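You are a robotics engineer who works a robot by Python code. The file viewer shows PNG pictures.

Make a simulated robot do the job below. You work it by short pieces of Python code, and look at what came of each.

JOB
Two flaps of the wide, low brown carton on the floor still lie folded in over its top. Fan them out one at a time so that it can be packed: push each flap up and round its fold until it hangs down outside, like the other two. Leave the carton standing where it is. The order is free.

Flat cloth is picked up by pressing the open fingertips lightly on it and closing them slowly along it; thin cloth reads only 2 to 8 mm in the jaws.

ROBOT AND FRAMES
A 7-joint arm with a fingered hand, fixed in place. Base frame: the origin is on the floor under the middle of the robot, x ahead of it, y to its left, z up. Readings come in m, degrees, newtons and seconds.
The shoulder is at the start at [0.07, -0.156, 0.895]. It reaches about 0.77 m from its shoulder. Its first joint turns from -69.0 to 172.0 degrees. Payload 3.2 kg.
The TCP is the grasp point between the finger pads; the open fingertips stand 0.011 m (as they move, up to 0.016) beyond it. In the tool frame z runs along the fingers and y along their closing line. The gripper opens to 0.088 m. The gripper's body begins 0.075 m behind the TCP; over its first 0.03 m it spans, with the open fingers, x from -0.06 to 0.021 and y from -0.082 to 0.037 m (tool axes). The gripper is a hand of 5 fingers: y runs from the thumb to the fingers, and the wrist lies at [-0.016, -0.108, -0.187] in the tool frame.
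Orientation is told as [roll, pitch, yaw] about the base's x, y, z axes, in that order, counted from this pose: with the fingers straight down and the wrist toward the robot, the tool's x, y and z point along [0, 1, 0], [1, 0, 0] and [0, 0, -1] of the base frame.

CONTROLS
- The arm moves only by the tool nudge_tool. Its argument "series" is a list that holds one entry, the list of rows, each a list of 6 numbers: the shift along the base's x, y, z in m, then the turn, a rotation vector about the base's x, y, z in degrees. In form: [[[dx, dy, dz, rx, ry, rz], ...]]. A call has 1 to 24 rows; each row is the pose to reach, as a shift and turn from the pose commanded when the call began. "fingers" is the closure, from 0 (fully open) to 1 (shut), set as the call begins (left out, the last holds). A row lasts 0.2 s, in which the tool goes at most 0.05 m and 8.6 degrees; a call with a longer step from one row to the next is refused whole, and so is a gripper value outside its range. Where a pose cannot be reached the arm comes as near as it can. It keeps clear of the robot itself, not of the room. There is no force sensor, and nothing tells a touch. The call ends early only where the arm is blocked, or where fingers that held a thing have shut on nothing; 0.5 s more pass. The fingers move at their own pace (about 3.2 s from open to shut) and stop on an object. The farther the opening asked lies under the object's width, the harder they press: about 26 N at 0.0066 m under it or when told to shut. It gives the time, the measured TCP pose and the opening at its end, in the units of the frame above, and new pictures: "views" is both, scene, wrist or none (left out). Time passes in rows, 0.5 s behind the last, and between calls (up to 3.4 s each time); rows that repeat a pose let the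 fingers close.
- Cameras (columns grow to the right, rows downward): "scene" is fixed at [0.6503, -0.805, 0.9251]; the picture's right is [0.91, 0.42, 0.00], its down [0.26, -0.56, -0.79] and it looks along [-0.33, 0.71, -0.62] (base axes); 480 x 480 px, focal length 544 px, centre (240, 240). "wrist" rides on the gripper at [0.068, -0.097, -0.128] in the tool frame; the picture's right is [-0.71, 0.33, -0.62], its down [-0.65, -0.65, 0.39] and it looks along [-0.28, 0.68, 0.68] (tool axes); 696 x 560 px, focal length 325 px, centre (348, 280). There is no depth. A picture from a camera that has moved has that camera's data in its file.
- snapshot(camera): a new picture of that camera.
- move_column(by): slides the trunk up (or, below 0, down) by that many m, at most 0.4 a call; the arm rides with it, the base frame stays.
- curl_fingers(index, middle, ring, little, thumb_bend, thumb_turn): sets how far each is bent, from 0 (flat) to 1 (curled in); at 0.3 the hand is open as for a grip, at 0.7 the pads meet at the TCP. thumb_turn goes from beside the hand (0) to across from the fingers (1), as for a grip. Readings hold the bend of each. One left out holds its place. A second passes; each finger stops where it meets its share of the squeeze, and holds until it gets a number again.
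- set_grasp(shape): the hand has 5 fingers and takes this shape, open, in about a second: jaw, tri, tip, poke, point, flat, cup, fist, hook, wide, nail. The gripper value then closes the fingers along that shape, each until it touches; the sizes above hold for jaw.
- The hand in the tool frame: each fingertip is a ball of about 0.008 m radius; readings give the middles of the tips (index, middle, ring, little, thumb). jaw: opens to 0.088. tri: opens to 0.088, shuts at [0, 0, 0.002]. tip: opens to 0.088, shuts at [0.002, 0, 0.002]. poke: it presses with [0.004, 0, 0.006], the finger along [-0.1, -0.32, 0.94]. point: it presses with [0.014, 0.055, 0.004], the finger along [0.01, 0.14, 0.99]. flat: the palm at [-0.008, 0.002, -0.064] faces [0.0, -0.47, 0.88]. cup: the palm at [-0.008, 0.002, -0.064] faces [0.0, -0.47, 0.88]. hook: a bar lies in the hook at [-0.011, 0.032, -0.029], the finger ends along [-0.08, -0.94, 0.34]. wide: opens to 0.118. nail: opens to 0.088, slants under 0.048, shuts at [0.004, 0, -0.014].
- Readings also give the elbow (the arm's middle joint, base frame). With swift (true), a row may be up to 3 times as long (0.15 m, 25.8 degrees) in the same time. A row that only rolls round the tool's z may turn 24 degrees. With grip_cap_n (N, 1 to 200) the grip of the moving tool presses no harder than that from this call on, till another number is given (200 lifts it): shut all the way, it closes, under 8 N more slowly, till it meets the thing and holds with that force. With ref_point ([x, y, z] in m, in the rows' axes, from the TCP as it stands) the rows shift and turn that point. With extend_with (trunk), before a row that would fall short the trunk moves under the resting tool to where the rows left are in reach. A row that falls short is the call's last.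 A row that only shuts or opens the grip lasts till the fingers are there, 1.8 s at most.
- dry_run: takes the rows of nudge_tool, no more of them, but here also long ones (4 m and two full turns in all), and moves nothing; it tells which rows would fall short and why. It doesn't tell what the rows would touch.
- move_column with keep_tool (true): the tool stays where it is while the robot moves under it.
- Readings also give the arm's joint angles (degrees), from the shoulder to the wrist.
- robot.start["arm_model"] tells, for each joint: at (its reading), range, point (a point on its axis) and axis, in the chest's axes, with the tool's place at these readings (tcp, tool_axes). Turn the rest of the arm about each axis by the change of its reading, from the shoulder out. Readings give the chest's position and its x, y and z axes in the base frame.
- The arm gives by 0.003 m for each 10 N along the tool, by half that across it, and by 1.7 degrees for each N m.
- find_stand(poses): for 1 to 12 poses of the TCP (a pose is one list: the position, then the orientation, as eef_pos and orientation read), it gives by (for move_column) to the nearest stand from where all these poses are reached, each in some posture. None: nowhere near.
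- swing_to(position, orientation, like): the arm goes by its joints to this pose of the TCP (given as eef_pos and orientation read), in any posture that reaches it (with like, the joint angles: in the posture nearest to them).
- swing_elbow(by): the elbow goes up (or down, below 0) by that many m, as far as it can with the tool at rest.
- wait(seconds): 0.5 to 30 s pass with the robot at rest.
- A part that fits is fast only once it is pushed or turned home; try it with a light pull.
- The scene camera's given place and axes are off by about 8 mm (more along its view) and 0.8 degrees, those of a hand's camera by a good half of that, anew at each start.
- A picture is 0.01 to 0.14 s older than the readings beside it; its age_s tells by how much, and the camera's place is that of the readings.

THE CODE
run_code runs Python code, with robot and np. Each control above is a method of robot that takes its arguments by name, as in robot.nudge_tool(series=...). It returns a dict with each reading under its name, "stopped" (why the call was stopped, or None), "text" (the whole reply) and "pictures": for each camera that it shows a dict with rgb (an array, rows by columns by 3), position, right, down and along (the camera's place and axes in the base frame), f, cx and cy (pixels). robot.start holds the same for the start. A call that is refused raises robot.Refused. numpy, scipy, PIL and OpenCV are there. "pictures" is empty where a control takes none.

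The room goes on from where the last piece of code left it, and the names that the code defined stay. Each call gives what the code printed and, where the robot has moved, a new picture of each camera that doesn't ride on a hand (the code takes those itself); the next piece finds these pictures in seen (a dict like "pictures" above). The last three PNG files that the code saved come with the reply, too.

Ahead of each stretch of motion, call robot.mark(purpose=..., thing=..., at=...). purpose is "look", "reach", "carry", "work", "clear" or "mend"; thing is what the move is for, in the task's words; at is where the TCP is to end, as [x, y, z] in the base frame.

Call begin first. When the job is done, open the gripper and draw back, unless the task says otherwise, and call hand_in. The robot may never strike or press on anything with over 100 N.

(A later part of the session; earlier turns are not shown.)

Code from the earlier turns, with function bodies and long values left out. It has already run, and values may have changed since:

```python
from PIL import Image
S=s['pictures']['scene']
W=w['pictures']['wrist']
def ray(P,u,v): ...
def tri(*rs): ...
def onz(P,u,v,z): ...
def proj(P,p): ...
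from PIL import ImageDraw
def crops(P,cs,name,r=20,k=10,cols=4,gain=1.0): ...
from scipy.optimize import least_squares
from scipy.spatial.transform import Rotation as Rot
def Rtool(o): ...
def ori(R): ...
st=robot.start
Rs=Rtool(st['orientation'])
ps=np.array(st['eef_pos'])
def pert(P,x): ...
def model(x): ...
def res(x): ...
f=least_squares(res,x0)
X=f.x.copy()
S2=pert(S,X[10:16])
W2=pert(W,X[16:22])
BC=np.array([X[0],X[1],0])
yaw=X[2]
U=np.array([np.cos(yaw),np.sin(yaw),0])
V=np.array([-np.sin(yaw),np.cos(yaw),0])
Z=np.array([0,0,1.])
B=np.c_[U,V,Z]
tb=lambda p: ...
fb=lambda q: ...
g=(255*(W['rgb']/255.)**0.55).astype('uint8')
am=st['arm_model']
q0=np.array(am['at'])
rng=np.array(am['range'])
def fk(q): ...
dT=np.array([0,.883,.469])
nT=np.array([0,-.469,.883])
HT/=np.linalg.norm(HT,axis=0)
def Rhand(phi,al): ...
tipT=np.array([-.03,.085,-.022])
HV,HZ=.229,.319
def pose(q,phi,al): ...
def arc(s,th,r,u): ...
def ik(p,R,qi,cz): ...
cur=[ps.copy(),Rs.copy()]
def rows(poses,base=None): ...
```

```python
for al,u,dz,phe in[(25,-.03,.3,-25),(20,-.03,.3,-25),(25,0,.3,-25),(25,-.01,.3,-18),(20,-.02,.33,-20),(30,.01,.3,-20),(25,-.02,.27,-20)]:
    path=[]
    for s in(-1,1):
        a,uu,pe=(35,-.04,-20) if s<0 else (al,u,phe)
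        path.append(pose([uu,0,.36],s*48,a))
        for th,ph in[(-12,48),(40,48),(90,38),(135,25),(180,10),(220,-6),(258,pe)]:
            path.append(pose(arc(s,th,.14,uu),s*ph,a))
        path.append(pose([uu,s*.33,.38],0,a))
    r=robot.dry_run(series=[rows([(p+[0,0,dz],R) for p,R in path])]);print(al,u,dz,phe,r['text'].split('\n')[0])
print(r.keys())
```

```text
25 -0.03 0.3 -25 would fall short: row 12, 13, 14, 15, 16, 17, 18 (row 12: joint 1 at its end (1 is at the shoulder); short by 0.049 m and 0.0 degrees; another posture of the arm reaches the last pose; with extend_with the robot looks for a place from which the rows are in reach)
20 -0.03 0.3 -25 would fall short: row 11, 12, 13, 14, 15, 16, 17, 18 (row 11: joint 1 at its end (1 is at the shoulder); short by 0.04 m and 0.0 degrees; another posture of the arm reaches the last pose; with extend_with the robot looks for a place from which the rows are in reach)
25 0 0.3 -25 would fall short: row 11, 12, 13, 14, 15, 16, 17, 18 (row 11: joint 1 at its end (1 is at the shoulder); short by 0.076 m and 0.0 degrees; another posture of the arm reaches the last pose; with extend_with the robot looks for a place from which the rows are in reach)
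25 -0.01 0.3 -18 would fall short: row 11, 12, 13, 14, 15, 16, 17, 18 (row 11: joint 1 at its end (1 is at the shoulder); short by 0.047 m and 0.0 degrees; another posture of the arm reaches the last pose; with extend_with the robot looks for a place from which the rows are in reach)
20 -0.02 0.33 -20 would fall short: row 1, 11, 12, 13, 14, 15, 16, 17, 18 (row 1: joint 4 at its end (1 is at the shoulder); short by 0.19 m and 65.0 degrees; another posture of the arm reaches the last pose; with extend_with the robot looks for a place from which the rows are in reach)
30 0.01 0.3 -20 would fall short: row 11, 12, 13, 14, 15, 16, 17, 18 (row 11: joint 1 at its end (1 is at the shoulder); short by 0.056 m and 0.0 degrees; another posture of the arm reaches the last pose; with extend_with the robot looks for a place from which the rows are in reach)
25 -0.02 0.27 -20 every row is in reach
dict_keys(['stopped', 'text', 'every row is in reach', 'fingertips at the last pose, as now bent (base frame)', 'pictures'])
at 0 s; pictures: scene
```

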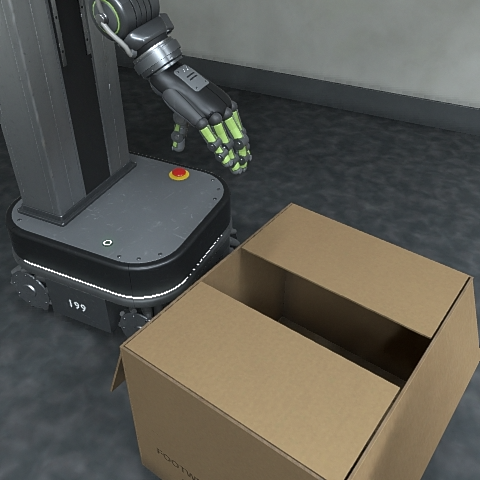

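```python
def test(al,u,dz,phe,a2=35,u2=-.04,pe2=-20,ph0=48):
    path=[]
    for s in(-1,1):
        a,uu,pe=(a2,u2,pe2) if s<0 else (al,u,phe)
        path.append(pose([uu,0,.36],s*ph0,a))
        for th,ph in[(-12,ph0),(40,ph0-3),(90,35),(135,22),(180,8),(220,-6),(258,pe)]:
            path.append(pose(arc(s,th,.14,uu),s*ph,a))
        path.append(pose([uu,s*.33,.38],0,a))
    r=robot.dry_run(series=[rows([(p+[0,0,dz],R) for p,R in path])]);print(al,u,dz,phe,a2,u2,pe2,r['text'].split('\n')[0][:150])
for dz in(.22,.25,.27):
    test(25,-.02,dz,-20);test(30,-.02,dz,-22);test(25,-.03,dz,-25,30,-.04,-14);test(30,-.02,dz,-20,35,-.02,-14)
```

```text
25 -0.02 0.22 -20 35 -0.04 -20 every row is in reach
30 -0.02 0.22 -22 35 -0.04 -20 every row is in reach
25 -0.03 0.22 -25 30 -0.04 -14 every row is in reach
30 -0.02 0.22 -20 35 -0.02 -14 every row is in reach
25 -0.02 0.25 -20 35 -0.04 -20 every row is in reach
30 -0.02 0.25 -22 35 -0.04 -20 every row is in reach
25 -0.03 0.25 -25 30 -0.04 -14 would fall short: row 12, 13, 14, 15, 16, 17, 18 (row 12: joint 1 at its end (1 is at the shoulder); short by 0.082 m and 2.0 degrees; another posture
30 -0.02 0.25 -20 35 -0.02 -14 would fall short: row 15, 16, 17, 18 (row 15: the arm would meet the robot's body; short by 0.04 m and 5.0 degrees; another posture of the arm reaches
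25 -0.02 0.27 -20 35 -0.04 -20 every row is in reach
30 -0.02 0.27 -22 35 -0.04 -20 every row is in reach
25 -0.03 0.27 -25 30 -0.04 -14 would fall short: row 12, 13, 14, 15, 16, 17, 18 (row 12: joint 1 at its end (1 is at the shoulder); short by 0.071 m and 2.0 degrees; another posture
30 -0.02 0.27 -20 35 -0.02 -14 every row is in reach
at 0 s; pictures: scene
```

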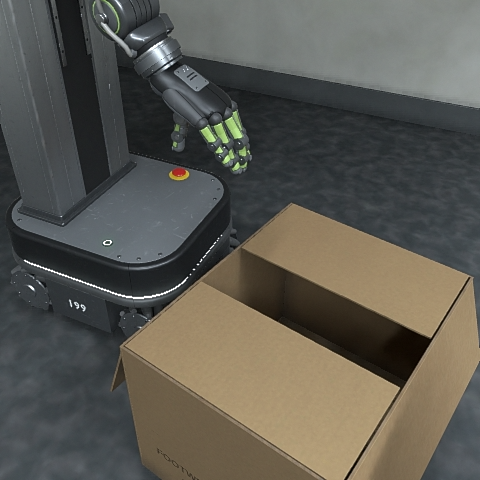

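```python
p,R=pose([-.04,0,.36],-48,35)
robot.mark(purpose='reach',thing='right flap of the carton',at=[float(v) for v in p])
r=robot.set_grasp(shape='flat');print(r['text'])
FT=np.array(r['fingertips']);print(FT@HT)
```

```text
time: 0.9
eef_pos: [0.3366, -0.2036, 0.5442]
orientation: [0.1, 0.0, 0.1]
grip_width: 0.0
shape: flat
bend: [0.02, 0.04, 0.04, 0.03, 0.82, 0.08]
fingertips: [[0.0122, 0.0782, -0.0198], [-0.0114, 0.0851, -0.0139], [-0.0336, 0.0787, -0.0201], [-0.0556, 0.0602, -0.0313], [0.0459, 0.0374, -0.0393]]
joint angles: [133.8, 22.3, -14.5, 142.6, -16.2, 47.4, -12.6]
elbow: [0.2518, -0.2564, 1.0321]
trunk travel left (down, up): [-0.52, 0.32]
chest position: [0.0008, -0.0004, 0.8947]
chest axes: [[1.0, 0.0, -0.0004], [0.0, 1.0, 0.0012], [0.0004, -0.0012, 1.0]]
[[ 0.0122  0.0598 -0.0542]
 [-0.0114  0.0686 -0.0522]
 [-0.0336  0.0601 -0.0547]
 [-0.0556  0.0385 -0.0559]
 [ 0.0459  0.0146 -0.0523]]
at 1 s; pictures: scene
```

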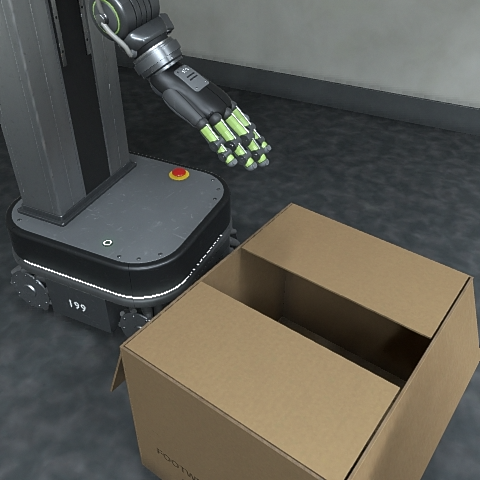

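```python
from scipy.spatial.transform import Slerp
tipT=FT[2].copy()
def upd(r):
    global last
    last=r;cur[0]=np.array(r['eef_pos']);cur[1]=Rtool(r['orientation'])
    print('stopped',r['stopped'],'t',r['time'],'q',r['joint angles'],'elbow',r['elbow'],'chest z',r['chest position'][2],'bend',r['bend'])
    print('tips(box)',np.array([tb(cur[0]+cur[1]@np.array(t)) for t in r['fingertips']]))
upd(r)
def line(a,b,n):
    sl=Slerp([0,1],Rot.from_matrix([a[1],b[1]]));out=[]
    for i in range(1,n+1):
        t=i/n;t=.5*t+.5*(3*t*t-2*t**3);out.append((a[0]+(b[0]-a[0])*t,sl(t).as_matrix()))
    return out
def steps(P):
    Q=[tuple(cur)]+list(P)
    return np.array([(np.linalg.norm(b[0]-a[0]),np.degrees(Rot.from_matrix(b[1]@a[1].T).magnitude())) for a,b in zip(Q,Q[1:])])
p,R=pose([-.035,.005,.347],-48,35)
P=line(cur,(p+[0,0,.22],R),18);print(steps(P).max(0))
d=robot.dry_run(series=[rows(P)]);print(d['text'])
if d['text'].startswith('every') and steps(P).max(0)[1]<8.6:
    r=robot.nudge_tool(series=[rows(P)]);upd(r)
    if r['stopped'] is None and np.linalg.norm(cur[0]-p-[0,0,.22])<.005:
        r=robot.move_column(by=-.22);upd(r)
        w=robot.snapshot(camera='wrist')['pictures']['wrist'];Image.fromarray(w['rgb']).save('w.png')
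```

```text
stopped None t 0.9 q [133.8, 22.3, -14.5, 142.6, -16.2, 47.4, -12.6] elbow [0.2518, -0.2564, 1.0321] chest z 0.8947 bend [0.02, 0.04, 0.04, 0.03, 0.82, 0.08]
tips(box) [[-0.0974  0.005   0.564 ]
 [-0.0857 -0.0166  0.5581]
 [-0.0873 -0.0396  0.5642]
 [-0.1008 -0.0651  0.5754]
 [-0.1443  0.0294  0.5836]]
[0.0122 5.2792]
every row is in reach
fingertips at the last pose, as now bent (base frame): [[0.515, -0.192, 0.586], [0.498, -0.203, 0.57], [0.474, -0.204, 0.568], [0.445, -0.195, 0.572], [0.526, -0.151, 0.621]]
stopped None t 5.8 q [122.8, 15.5, 25.5, 114.2, 67.0, 53.1, 1.5] elbow [0.2888, -0.211, 1.0053] chest z 0.8947 bend [0.02, 0.01, 0.0, 0.03, 0.86, 0.0]
tips(box) [[ 0.0029  0.0251  0.5847]
 [-0.0108  0.008   0.571 ]
 [-0.0341  0.0003  0.5709]
 [-0.0657  0.0074  0.5708]
 [ 0.0002  0.0579  0.6181]]
stopped None t 8.9 q [123.1, 16.0, 25.7, 114.4, 67.2, 53.4, 0.9] elbow [0.285, -0.2116, 0.7836] chest z 0.6726 bend [0.01, 0.0, 0.0, 0.02, 0.86, 0.0]
tips(box) [[ 0.0005  0.0234  0.3687]
 [-0.0115  0.0062  0.3553]
 [-0.036  -0.0009  0.3539]
 [-0.0677  0.0059  0.355 ]
 [-0.0017  0.0567  0.4011]]
at 9 s; pictures: scene, w.png
```

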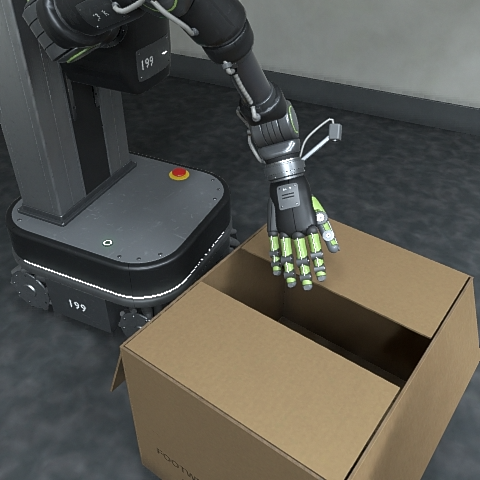

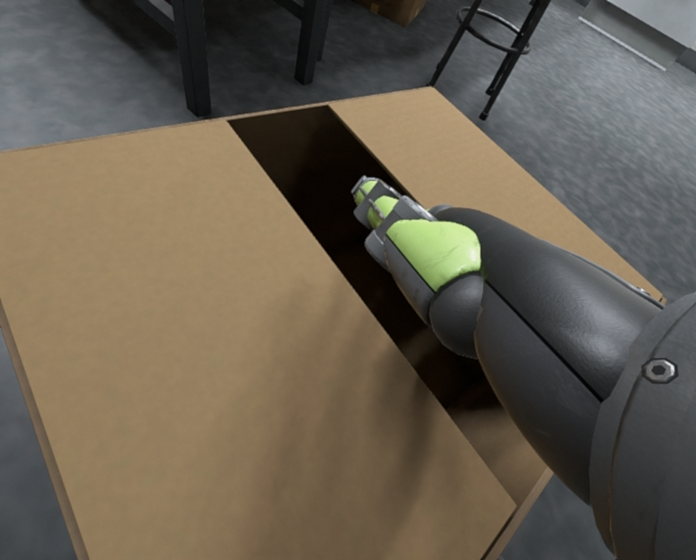

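```python
FT=np.array(last['fingertips']);tipT=FT[2].copy();print(FT@HT)
def wcorr(P):
    R=cur[1]@Rs.T
    return pert(P,np.r_[R@X[16:19],R@X[19:22]])
def overlay(P,name,ths={-1:[0],1:[0]},k=2,gam=.8):
    im=Image.fromarray((255*(P['rgb']/255.)**gam).astype('uint8'));im=im.resize((im.width*k,im.height*k),Image.LANCZOS);d=ImageDraw.Draw(im)
    def seg(a,b,c):
        for t in np.linspace(0,1,25):
            p=fb(np.array(a)*(1-t)+np.array(b)*t)
            if (p-P['position'])@P['along']>.02:
                u,v=proj(P,p)*k;d.ellipse([u-1.2,v-1.2,u+1.2,v+1.2],fill=c)
    a,b,H=.18,.2304,.319
    cs=[(-a,-b),(a,-b),(a,b),(-a,b)]
    for i in range(4):
        seg([*cs[i],H],[*cs[(i+1)%4],H],'cyan');seg([*cs[i],H],[*cs[i],0],'cyan')
    for s,tl in ths.items():
        for th,c in zip(tl,['red','yellow','lime','magenta','white']):
            e0,e1=arc(s,th,.174,-.173),arc(s,th,.174,.173)
            seg(e0,e1,c);seg(e0,arc(s,0,0,-.173),c);seg(e1,arc(s,0,0,.173),c)
    for t in last['fingertips']:
        u,v=proj(P,cur[0]+cur[1]@np.array(t))*k;d.ellipse([u-3,v-3,u+3,v+3],outline='magenta')
    im.save(name)
def look(ths):
    global s_,w_
    s_=pert(robot.snapshot(camera='scene')['pictures']['scene'],X[10:16]);w_=wcorr(robot.snapshot(camera='wrist')['pictures']['wrist'])
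    overlay(s_,'s.png',ths);overlay(w_,'w.png',ths)
look({-1:[.7],1:[.7]})
def phi_of(th,pe=-20): return np.interp(th,[-20,10,40,90,135,180,220,258],[48,48,45,35,22,8,-6,pe])
u2=-.035
ins=[pose([u2,v,z],-48,35) for v,z in[(-.008,.338),(-.03,.313),(-.055,.29),(-.077,.276),(-.087,.285)]]
up=[pose(arc(-1,th,.143,u2),-phi_of(th),35) for th in[-7,0,8,17,27,37,47,57,67,77,87,97,107,117,127,137,147,157,167]]
dn=[pose(arc(-1,th,.143,u2),-phi_of(th),35) for th in[177,187,197,207,217,227,236,244,250,255,258]]
print(steps(ins+up).max(0),len(ins+up))
print(robot.dry_run(series=[rows(ins+up)])['text'])
print(robot.dry_run(series=[rows(ins[3:]+up[::2]+dn)])['text'])
```

```text
[[ 0.012   0.0592 -0.0552]
 [-0.0103  0.0701 -0.0566]
 [-0.034   0.0612 -0.0602]
 [-0.0566  0.0382 -0.0563]
 [ 0.0368  0.0199 -0.0572]]
[0.034  3.1111] 24
every row is in reach
fingertips at the last pose, as now bent (base frame): [[0.436, -0.565, 0.375], [0.423, -0.568, 0.354], [0.398, -0.568, 0.348], [0.368, -0.557, 0.354], [0.436, -0.558, 0.422]]
every row is in reach
fingertips at the last pose, as now bent (base frame): [[0.456, -0.473, 0.205], [0.445, -0.464, 0.184], [0.42, -0.46, 0.177], [0.39, -0.453, 0.184], [0.45, -0.491, 0.248]]
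at 9 s; pictures: scene, s.png, w.png
```

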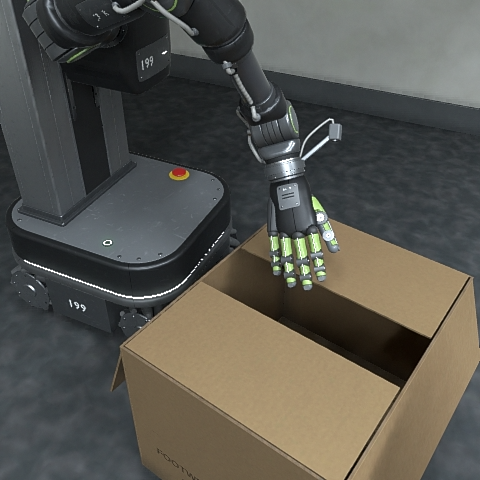

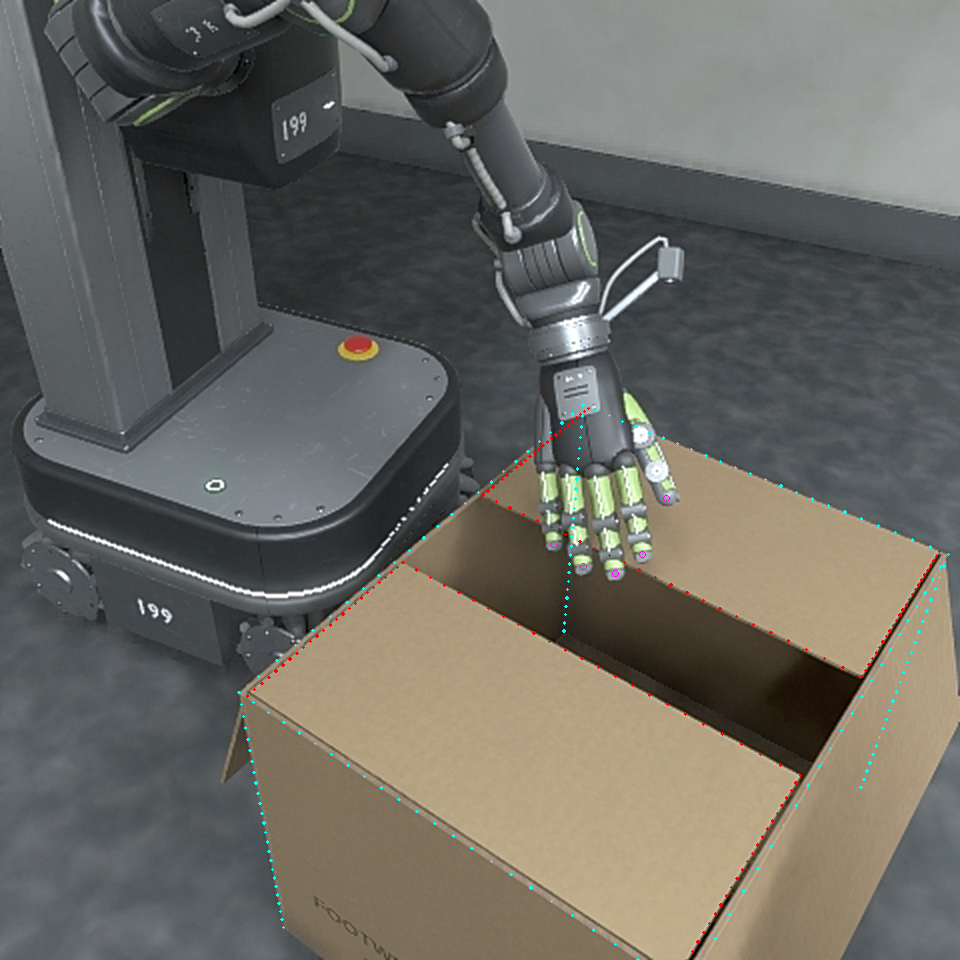

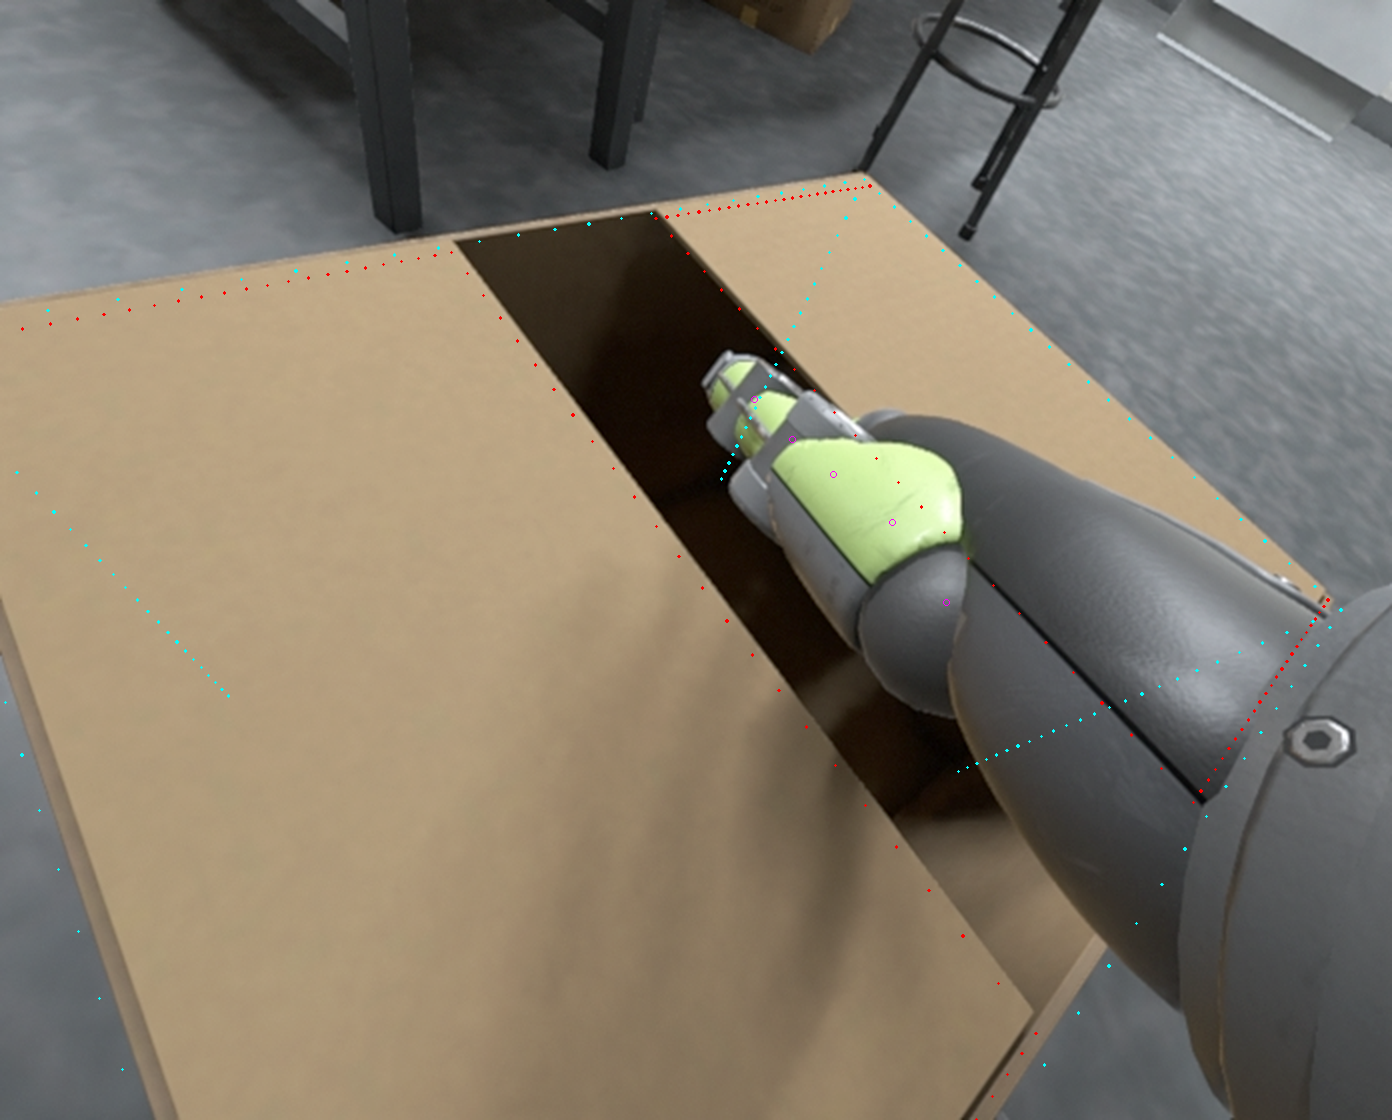

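```python
W1=robot.snapshot(camera='wrist')['pictures']['wrist'];R1=cur[1]@Rs.T
tips1=[cur[0]+cur[1]@t for t in FT]
oW1=dict(f1f=(453/2,241/2),f2f=(657/2,208.5/2),f1n=(1033/2,1010/2),D=(865/2,171/2))
oS1={1:(615/2,573/2),0:(642/2,554/2),2:(583/2,567/2),3:(554/2,544/2),4:(668/2,497/2)}
def res2(x):
    m=model(x);c,s=np.cos(x[2]),np.sin(x[2]);m['D']=np.array([x[0]+c*x[3]+s*x[4],x[1]+s*x[3]-c*x[4],x[5]])
    Q=pert(W1,np.r_[R1@x[16:19],R1@x[19:22]]);S2=pert(S,x[10:16]);r=list(res(x))
    for k,v in oW1.items(): r+=list((proj(Q,m[k])-v)/1.)
    for k,v in oS1.items(): r+=list((proj(S2,tips1[k])-v)/1.2)
    return np.array(r)
f=least_squares(res2,X);print(f.x,np.degrees(f.x[2]));print(f.fun.round(1))
X=f.x.copy();BC=np.array([X[0],X[1],0]);yaw=X[2];U=np.array([np.cos(yaw),np.sin(yaw),0]);V=np.array([-np.sin(yaw),np.cos(yaw),0]);B=np.c_[U,V,Z]
```

```text
[ 0.509  -0.2206 -0.2146  0.1799  0.2297  0.3208  0.1748  0.3229  0.3235
  0.0074  0.0007 -0.0034  0.0028 -0.0008 -0.0111 -0.0091 -0.0008 -0.0024
  0.001  -0.0053 -0.0048 -0.0067] -12.297480336406133
[-0.3 -0.2  0.4 -0.1 -0.3 -0.5 -0.6 -0.4 -0.6  1.1 -0.1  0.2 -0.4  0.1
  1.   0.9  0.2 -0.1  0.6 -0.3  0.4  0.2 -0.5 -0.5 -0.1  0.6  0.4 -0.5
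  0.2 -0.4  0.1 -0.6 -0.6 -0.1  0.1 -0.6  0.5 -0.1 -1.1 -0.9 -0.3 -0.8
  0.3 -0.9 -0.8 -1.1 -0.2  0.1  0.  -0.2  0.2  0.6 -0.7  0.6  0.6 -0.4
  0.5 -0.3  0.5 -0.7  0.4 -0.4 -0.6  0.1]
at 9 s; pictures: none, as the robot has not moved
```

```python
HV,HZ=.2285,.321
ins=[pose([u2,v,z],-48,35) for v,z in[(-.008,.338),(-.03,.314),(-.055,.292),(-.077,.279),(-.087,.288)]]
up=[pose(arc(-1,th,.143,u2),-phi_of(th),35) for th in[-7,-1,6,14,22,31,40,49,57,64,70]]
robot.mark(purpose='work',thing='right flap of the carton',at=[float(v) for v in up[-1][0]])
print(steps(ins+up).max(0))
r=robot.nudge_tool(series=[rows(ins+up)]);upd(r)
look({-1:[75],1:[.7]})
```

```text
[0.0333 1.8   ]
stopped None t 12.8 q [168.5, 25.2, -19.6, 129.8, 75.6, 17.1, -28.0] elbow [0.1412, -0.2701, 0.8877] chest z 0.6746 bend [0.02, 0.0, 0.0, 0.01, 0.86, 0.0]
tips(box) [[ 0.0031 -0.1576  0.4709]
 [-0.0095 -0.173   0.4561]
 [-0.034  -0.1797  0.4534]
 [-0.0663 -0.1735  0.4548]
 [ 0.0003 -0.1309  0.5097]]
at 13 s; pictures: scene, s.png, w.png
```

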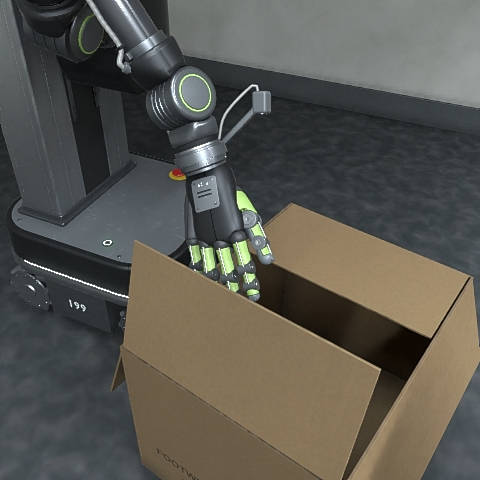

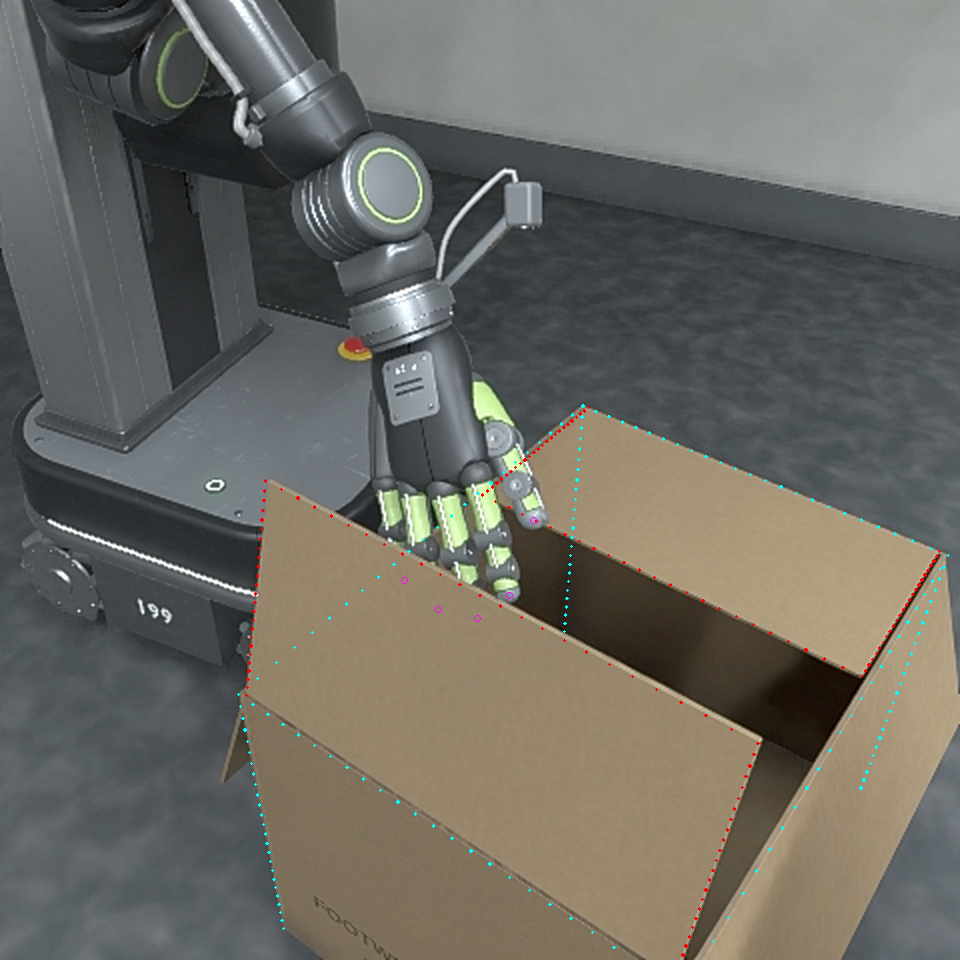

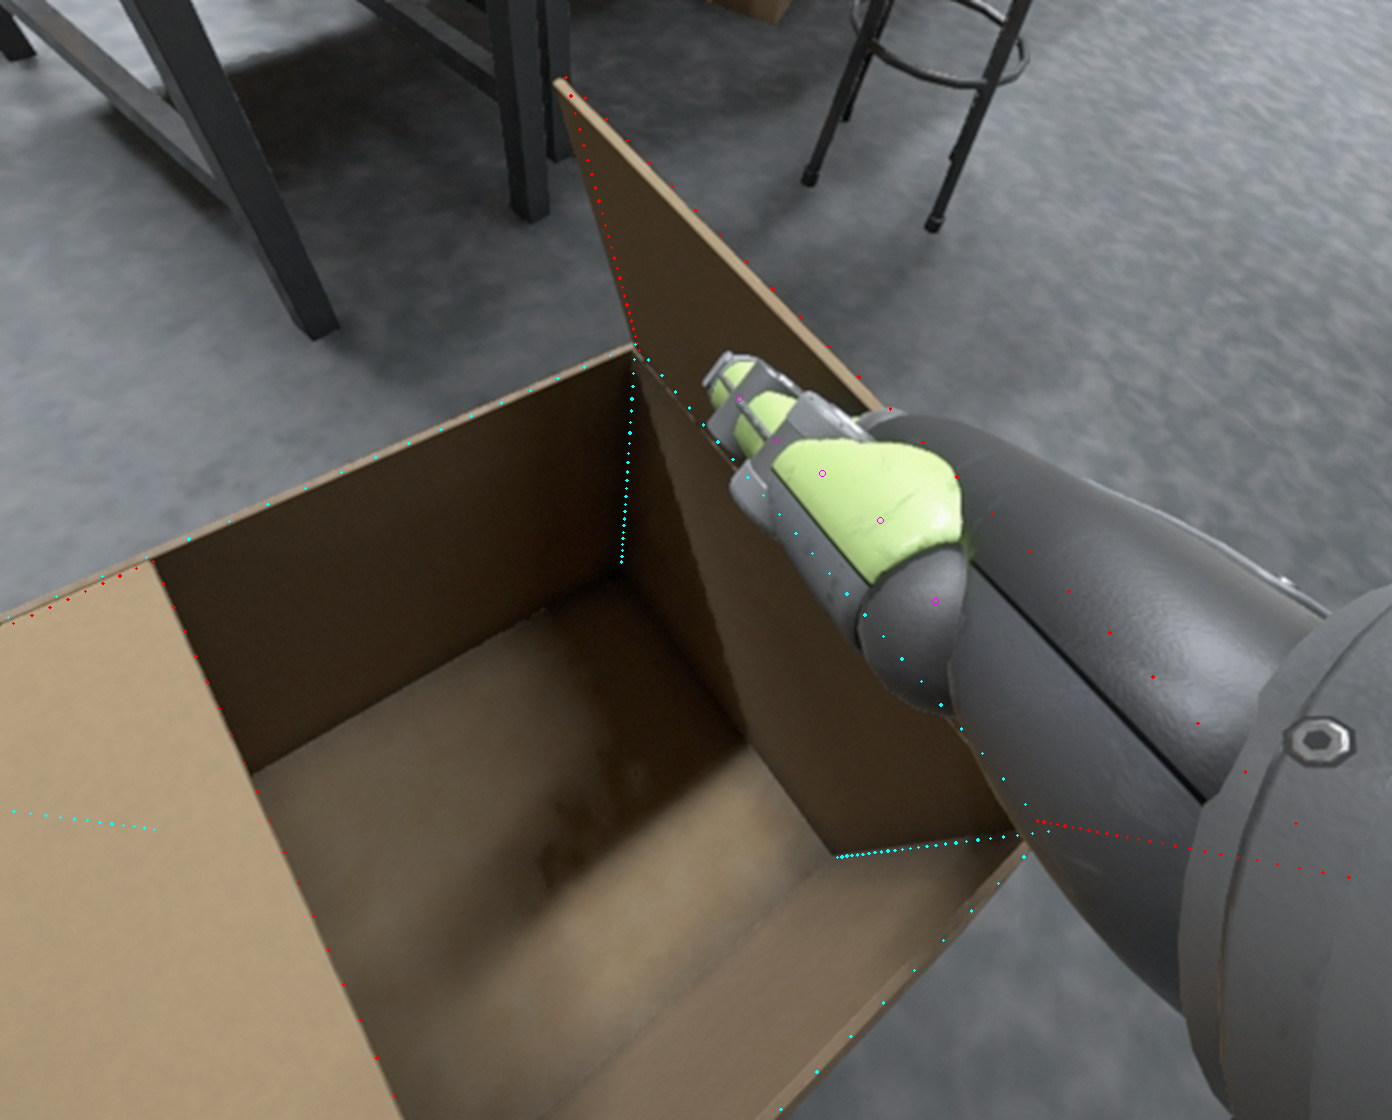

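```python
dn=[pose(arc(-1,th,.143,u2),-phi_of(th),35) for th in[76,84,93,102,112,122,132,142,152,162,172,182,192,202,212,221,230,238,245,250,254,257,259]]
print(steps(dn).max(0))
d=robot.dry_run(series=[rows(dn)]);print(d['text'])
if d['text'].startswith('every'):
    robot.mark(purpose='work',thing='right flap of the carton',at=[float(v) for v in dn[-1][0]])
    r=robot.nudge_tool(series=[rows(dn)]);upd(r)
    look({-1:[263,251],1:[.7]})
```

```text
[0.0255 3.5   ]
every row is in reach
fingertips at the last pose, as now bent (base frame): [[0.455, -0.473, 0.208], [0.443, -0.465, 0.187], [0.419, -0.461, 0.18], [0.389, -0.454, 0.186], [0.448, -0.492, 0.252]]
stopped None t 18.4 q [58.1, 54.7, 15.2, 32.0, 72.3, -74.5, 0.0] elbow [0.1831, -0.3526, 0.5715] chest z 0.6744 bend [0.01, 0.0, 0.0, 0.0, 0.86, 0.0]
tips(box) [[ 0.0002 -0.2638  0.2099]
 [-0.0125 -0.2604  0.1867]
 [-0.0357 -0.2593  0.1803]
 [-0.0683 -0.2568  0.1873]
 [-0.0017 -0.2813  0.2524]]
at 18 s; pictures: scene, s.png, w.png
```

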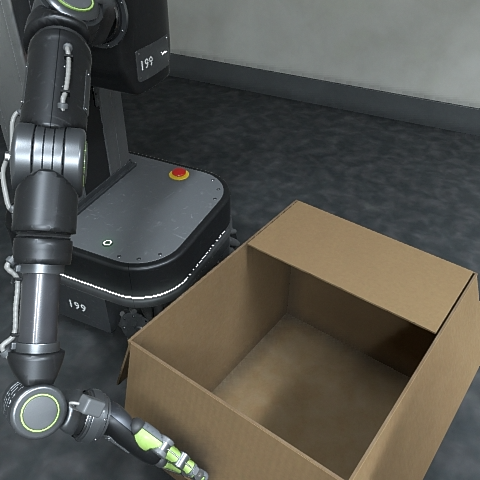

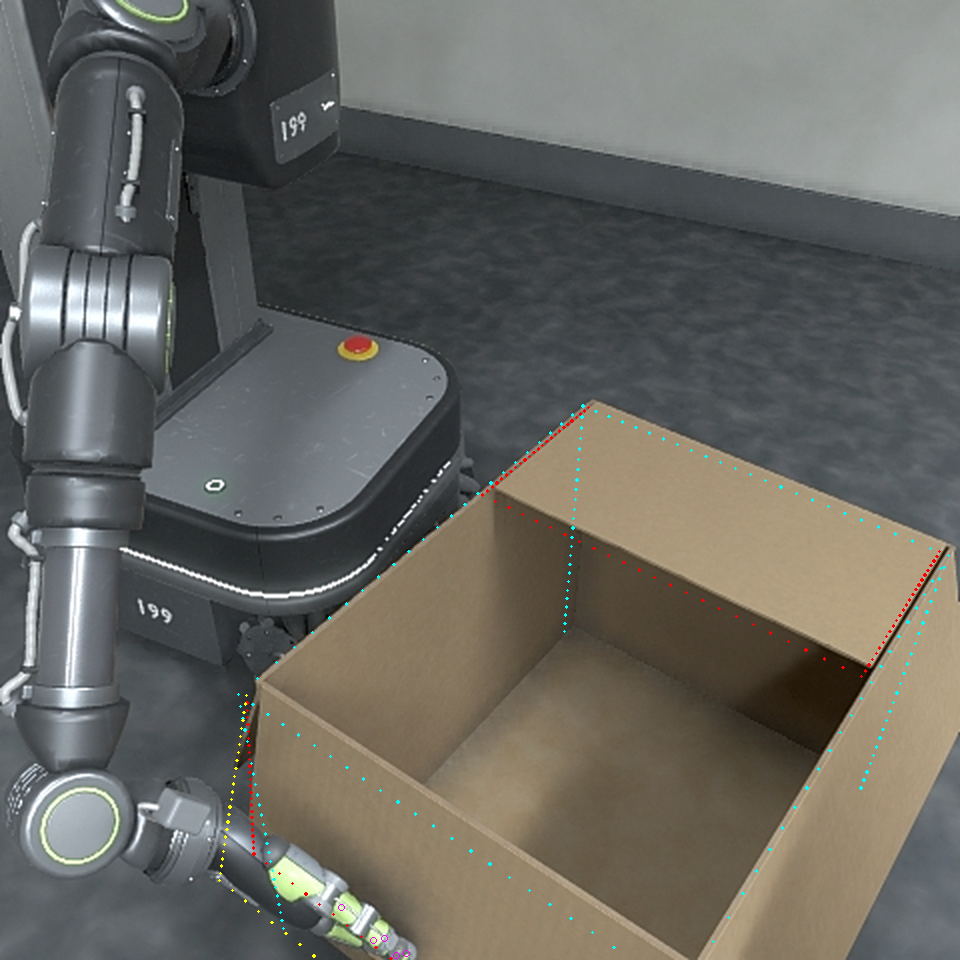

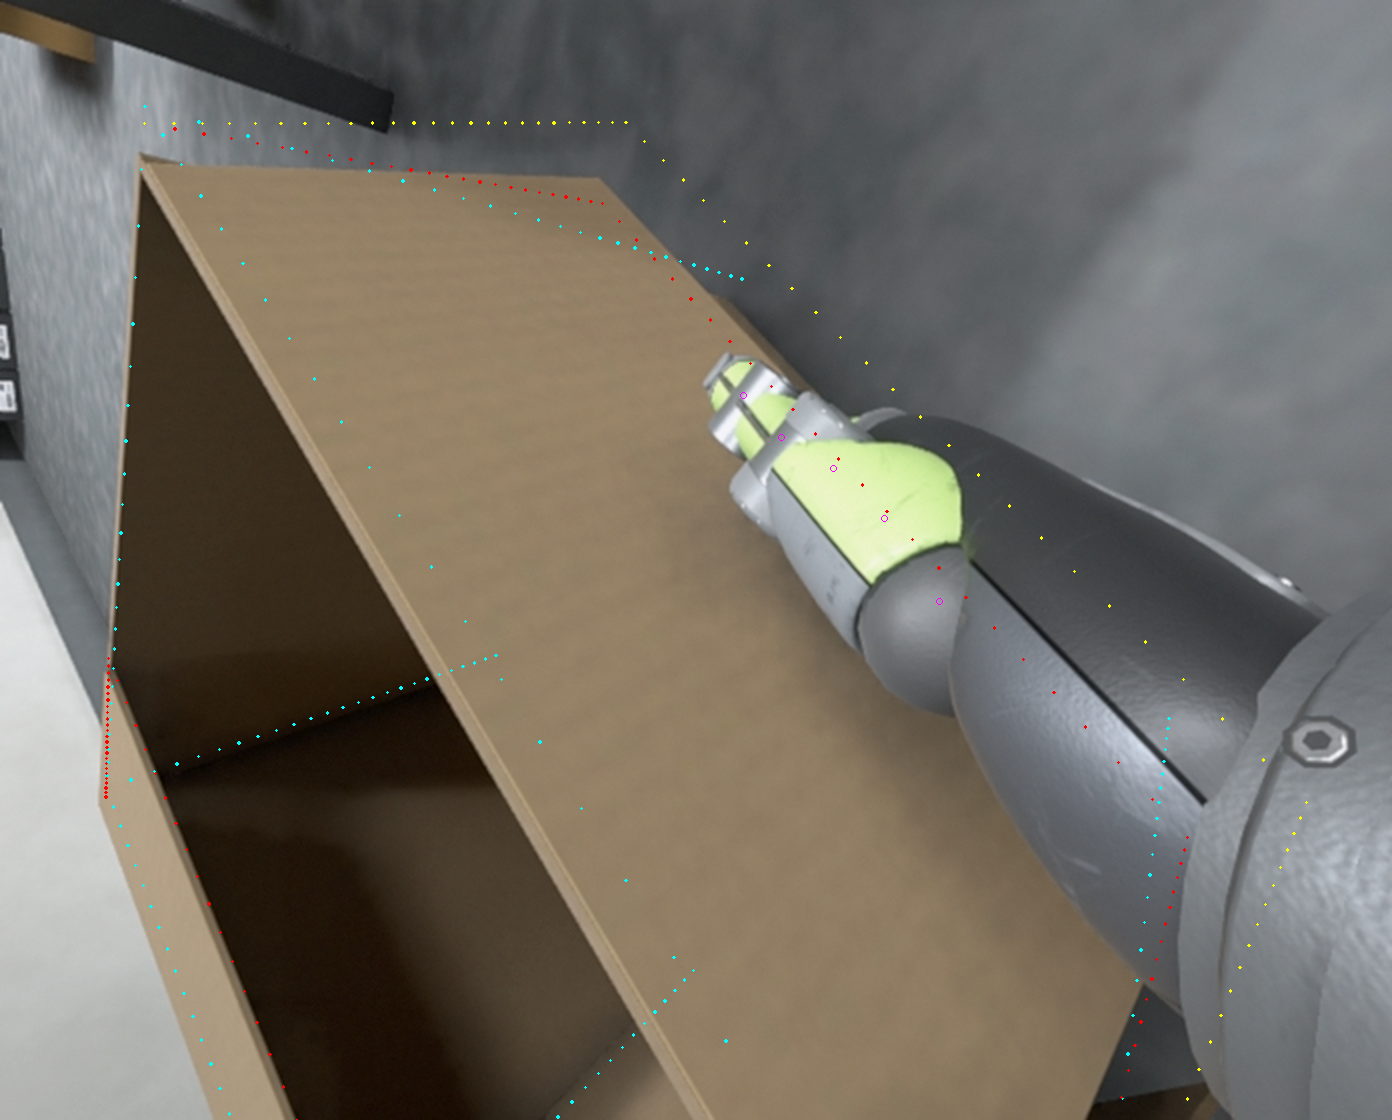

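```python
BC0=BC.copy();yaw0=yaw;B0=B.copy()
def fitbox(obs,th0=(255,),tilt=False):
    def T(x,q):
        R=Rot.from_euler('z',x[2]).as_matrix()@Rot.from_euler('x',x[3]).as_matrix()
        return np.array([x[0],x[1],x[4]])+R@np.array(q)
    def r(x):
        o=[]
        for P,q,uv in obs:
            o+=list(proj(P,T(x,q(x[5:]) if callable(q) else q))-np.array(uv)/2)
        w=10 if tilt else 1e5
        return np.r_[o,x[3]*w,x[4]*w,(x[5:]-th0)*1e-3]
    f=least_squares(r,np.r_[BC[0],BC[1],yaw,0,0,th0])
    print('shift',(np.r_[f.x[:2],0]-BC0)@B0,'dyaw',np.degrees(f.x[2]-yaw0),'tilt',np.degrees(f.x[3]),'dz',f.x[4],'th',f.x[5:],'res',f.fun.round(1));return f.x
a,b,H=X[3],X[4],X[5]
obs=[(s_,(-a,b,H),(593,399.5)),(s_,(a,b,H),(953,546)),(s_,(-a,-b,H),(256,681)),(s_,(-a+.0074,b-.1748,.3229),(495,488)),(s_,(a-.0074,b-.1748,.3229),(869,665)),
(w_,(a,-b,H),(139,154)),(w_,(a,b,H),(100,803)),(w_,lambda t:arc(-1,t[0],.174,.1725),(600,178))]
x=fitbox(obs,tilt=True);x=fitbox(obs)
```

```text
shift [0.0015 0.0162 0.    ] dyaw 0.34726056765471874 tilt 0.25313953743690315 dz -0.0002590359701182057 th [254.2279] res [-1.2 -0.7  1.  -1.1 -0.2  1.4 -0.7 -0.   0.9 -0.5 -1.   0.6  0.6 -1.9
  1.5  0.4  0.  -0.  -0. ]
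shift [0.0008 0.0148 0.    ] dyaw 0.20035587331518387 tilt 7.362535438548329e-06 dz -3.512261331585322e-07 th [254.4472] res [-1.2 -0.6  0.7 -0.7 -0.7  0.2 -0.8 -0.3  0.4 -0.5 -2.9  0.6  1.3 -2.2
  1.6  0.4  0.  -0.  -0. ]
at 18 s; pictures: none, as the robot has not moved
```

```python
def setbox(x):
    global BC,yaw,U,V,B
    BC=np.array([x[0],x[1],0]);yaw=x[2];U=np.array([np.cos(yaw),np.sin(yaw),0]);V=np.array([-np.sin(yaw),np.cos(yaw),0]);B=np.c_[U,V,Z]
setbox(x)
from scipy.interpolate import PchipInterpolator
def spline(keys,n):
    K=np.array(keys,float);s=np.r_[0,np.cumsum(np.linalg.norm(np.diff(K[:,:3],axis=0),axis=1))];F=PchipInterpolator(s/s[-1],K)
    t=np.arange(1,n+1)/n;t=.5*t+.5*(3*t*t-2*t**3)
    return [pose(k[:3],k[3],k[4]) for k in F(t)]
t0=tb(cur[0]+cur[1]@tipT);print(t0)
u1,a1=-.02,26
over=spline([[*t0,20,35],[-.035,-.305,.225,20,35],[-.03,-.305,.3,22,33],[-.03,-.265,.365,26,31],[-.025,-.19,.385,32,29],[u1,-.09,.375,40,27],[u1,-.015,.34,45,a1]],16)
def phi1(th): return np.interp(th,[-20,10,40,90,135,180,220,252],[45,45,43,34,22,8,-6,-17])
ins1=[pose([u1,v,z],45,a1) for v,z in[(.003,.328),(.028,.31),(.055,.29),(.076,.278),(.087,.286)]]
up1=[pose(arc(1,th,.143,u1),phi1(th),a1) for th in[-8,-1,6,14,22,31,40,49,57,64,70]]
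dn1=[pose(arc(1,th,.143,u1),phi1(th),a1) for th in[76,84,93,102,112,122,132,142,152,162,172,182,192,202,211,220,228,235,241,246,249,251]]
print(steps(over+ins1+up1+dn1).max(0))
print(robot.dry_run(series=[rows(over)])['text'])
print(robot.dry_run(series=[rows(over[::3]+ins1[3:4]+up1[1::2]+dn1[1::2])])['text'])
for p,R in over+ins1: print(tb(p+R@tipT),tb(p+R@[-.016,-.108,-.187]))
```

```text
[-0.0378 -0.2739  0.1812]
[0.0366 3.5   ]
every row is in reach
fingertips at the last pose, as now bent (base frame): [[0.528, -0.232, 0.359], [0.515, -0.218, 0.341], [0.492, -0.212, 0.339], [0.46, -0.211, 0.349], [0.526, -0.268, 0.389]]
every row is in reach
fingertips at the last pose, as now bent (base frame): [[0.594, 0.073, 0.204], [0.576, 0.068, 0.185], [0.552, 0.071, 0.184], [0.523, 0.083, 0.193], [0.601, 0.083, 0.25]]
[-0.037  -0.2879  0.1943] [-0.1624 -0.4109  0.3735]
[-0.0358 -0.3017  0.2123] [-0.1612 -0.4247  0.3915]
[-0.0342 -0.305   0.2357] [-0.1593 -0.4282  0.4149]
[-0.0317 -0.305   0.2658] [-0.1538 -0.431   0.445 ]
[-0.03   -0.305   0.2982] [-0.1482 -0.4355  0.477 ]
[-0.03   -0.2949  0.3318] [-0.1448 -0.4307  0.5088]
[-0.03   -0.2708  0.3609] [-0.1412 -0.4137  0.5346]
[-0.0289 -0.2414  0.3754] [-0.1364 -0.3926  0.5443]
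[-0.0259 -0.2037  0.3842] [-0.1298 -0.3642  0.5466]
[-0.0236 -0.168   0.3844] [-0.1244 -0.3373  0.5398]
[-0.0214 -0.1334  0.3814] [-0.1194 -0.3109  0.5292]
[-0.0201 -0.1015  0.3769] [-0.1157 -0.2859  0.5176]
[-0.02   -0.0736  0.3708] [-0.1139 -0.2633  0.5054]
[-0.02   -0.0497  0.3607] [-0.1125 -0.2436  0.4902]
[-0.02   -0.03    0.3496] [-0.1116 -0.2271  0.4751]
[-0.02  -0.015  0.34 ] [-0.1109 -0.2142  0.4625]
[-0.02   0.003  0.328] [-0.1109 -0.1962  0.4505]
[-0.02   0.028  0.31 ] [-0.1109 -0.1712  0.4325]
[-0.02   0.055  0.29 ] [-0.1109 -0.1442  0.4125]
[-0.02   0.076  0.278] [-0.1109 -0.1232  0.4005]
[-0.02   0.087  0.286] [-0.1109 -0.1122  0.4085]
at 18 s; pictures: scene
```

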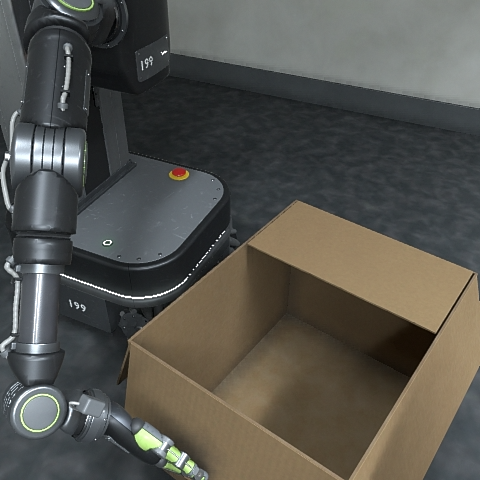

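```python
P=over[:7]
robot.mark(purpose='clear',thing='right flap of the carton',at=[float(v) for v in P[-1][0]])
r=robot.nudge_tool(series=[rows(P)]);upd(r)
look({-1:[254,245,235],1:[.7]})
```

```text
stopped None t 20.3 q [130.7, 61.0, -29.4, 64.3, 49.3, -76.6, 12.2] elbow [0.1683, -0.3824, 0.7268] chest z 0.6756 bend [0.01, 0.0, 0.0, 0.0, 0.86, 0.0]
tips(box) [[ 0.0084 -0.2752  0.3821]
 [-0.0076 -0.2683  0.362 ]
 [-0.0326 -0.2648  0.3596]
 [-0.0624 -0.2708  0.3649]
 [ 0.0089 -0.2967  0.4242]]
at 20 s; pictures: scene, s.png, w.png
```

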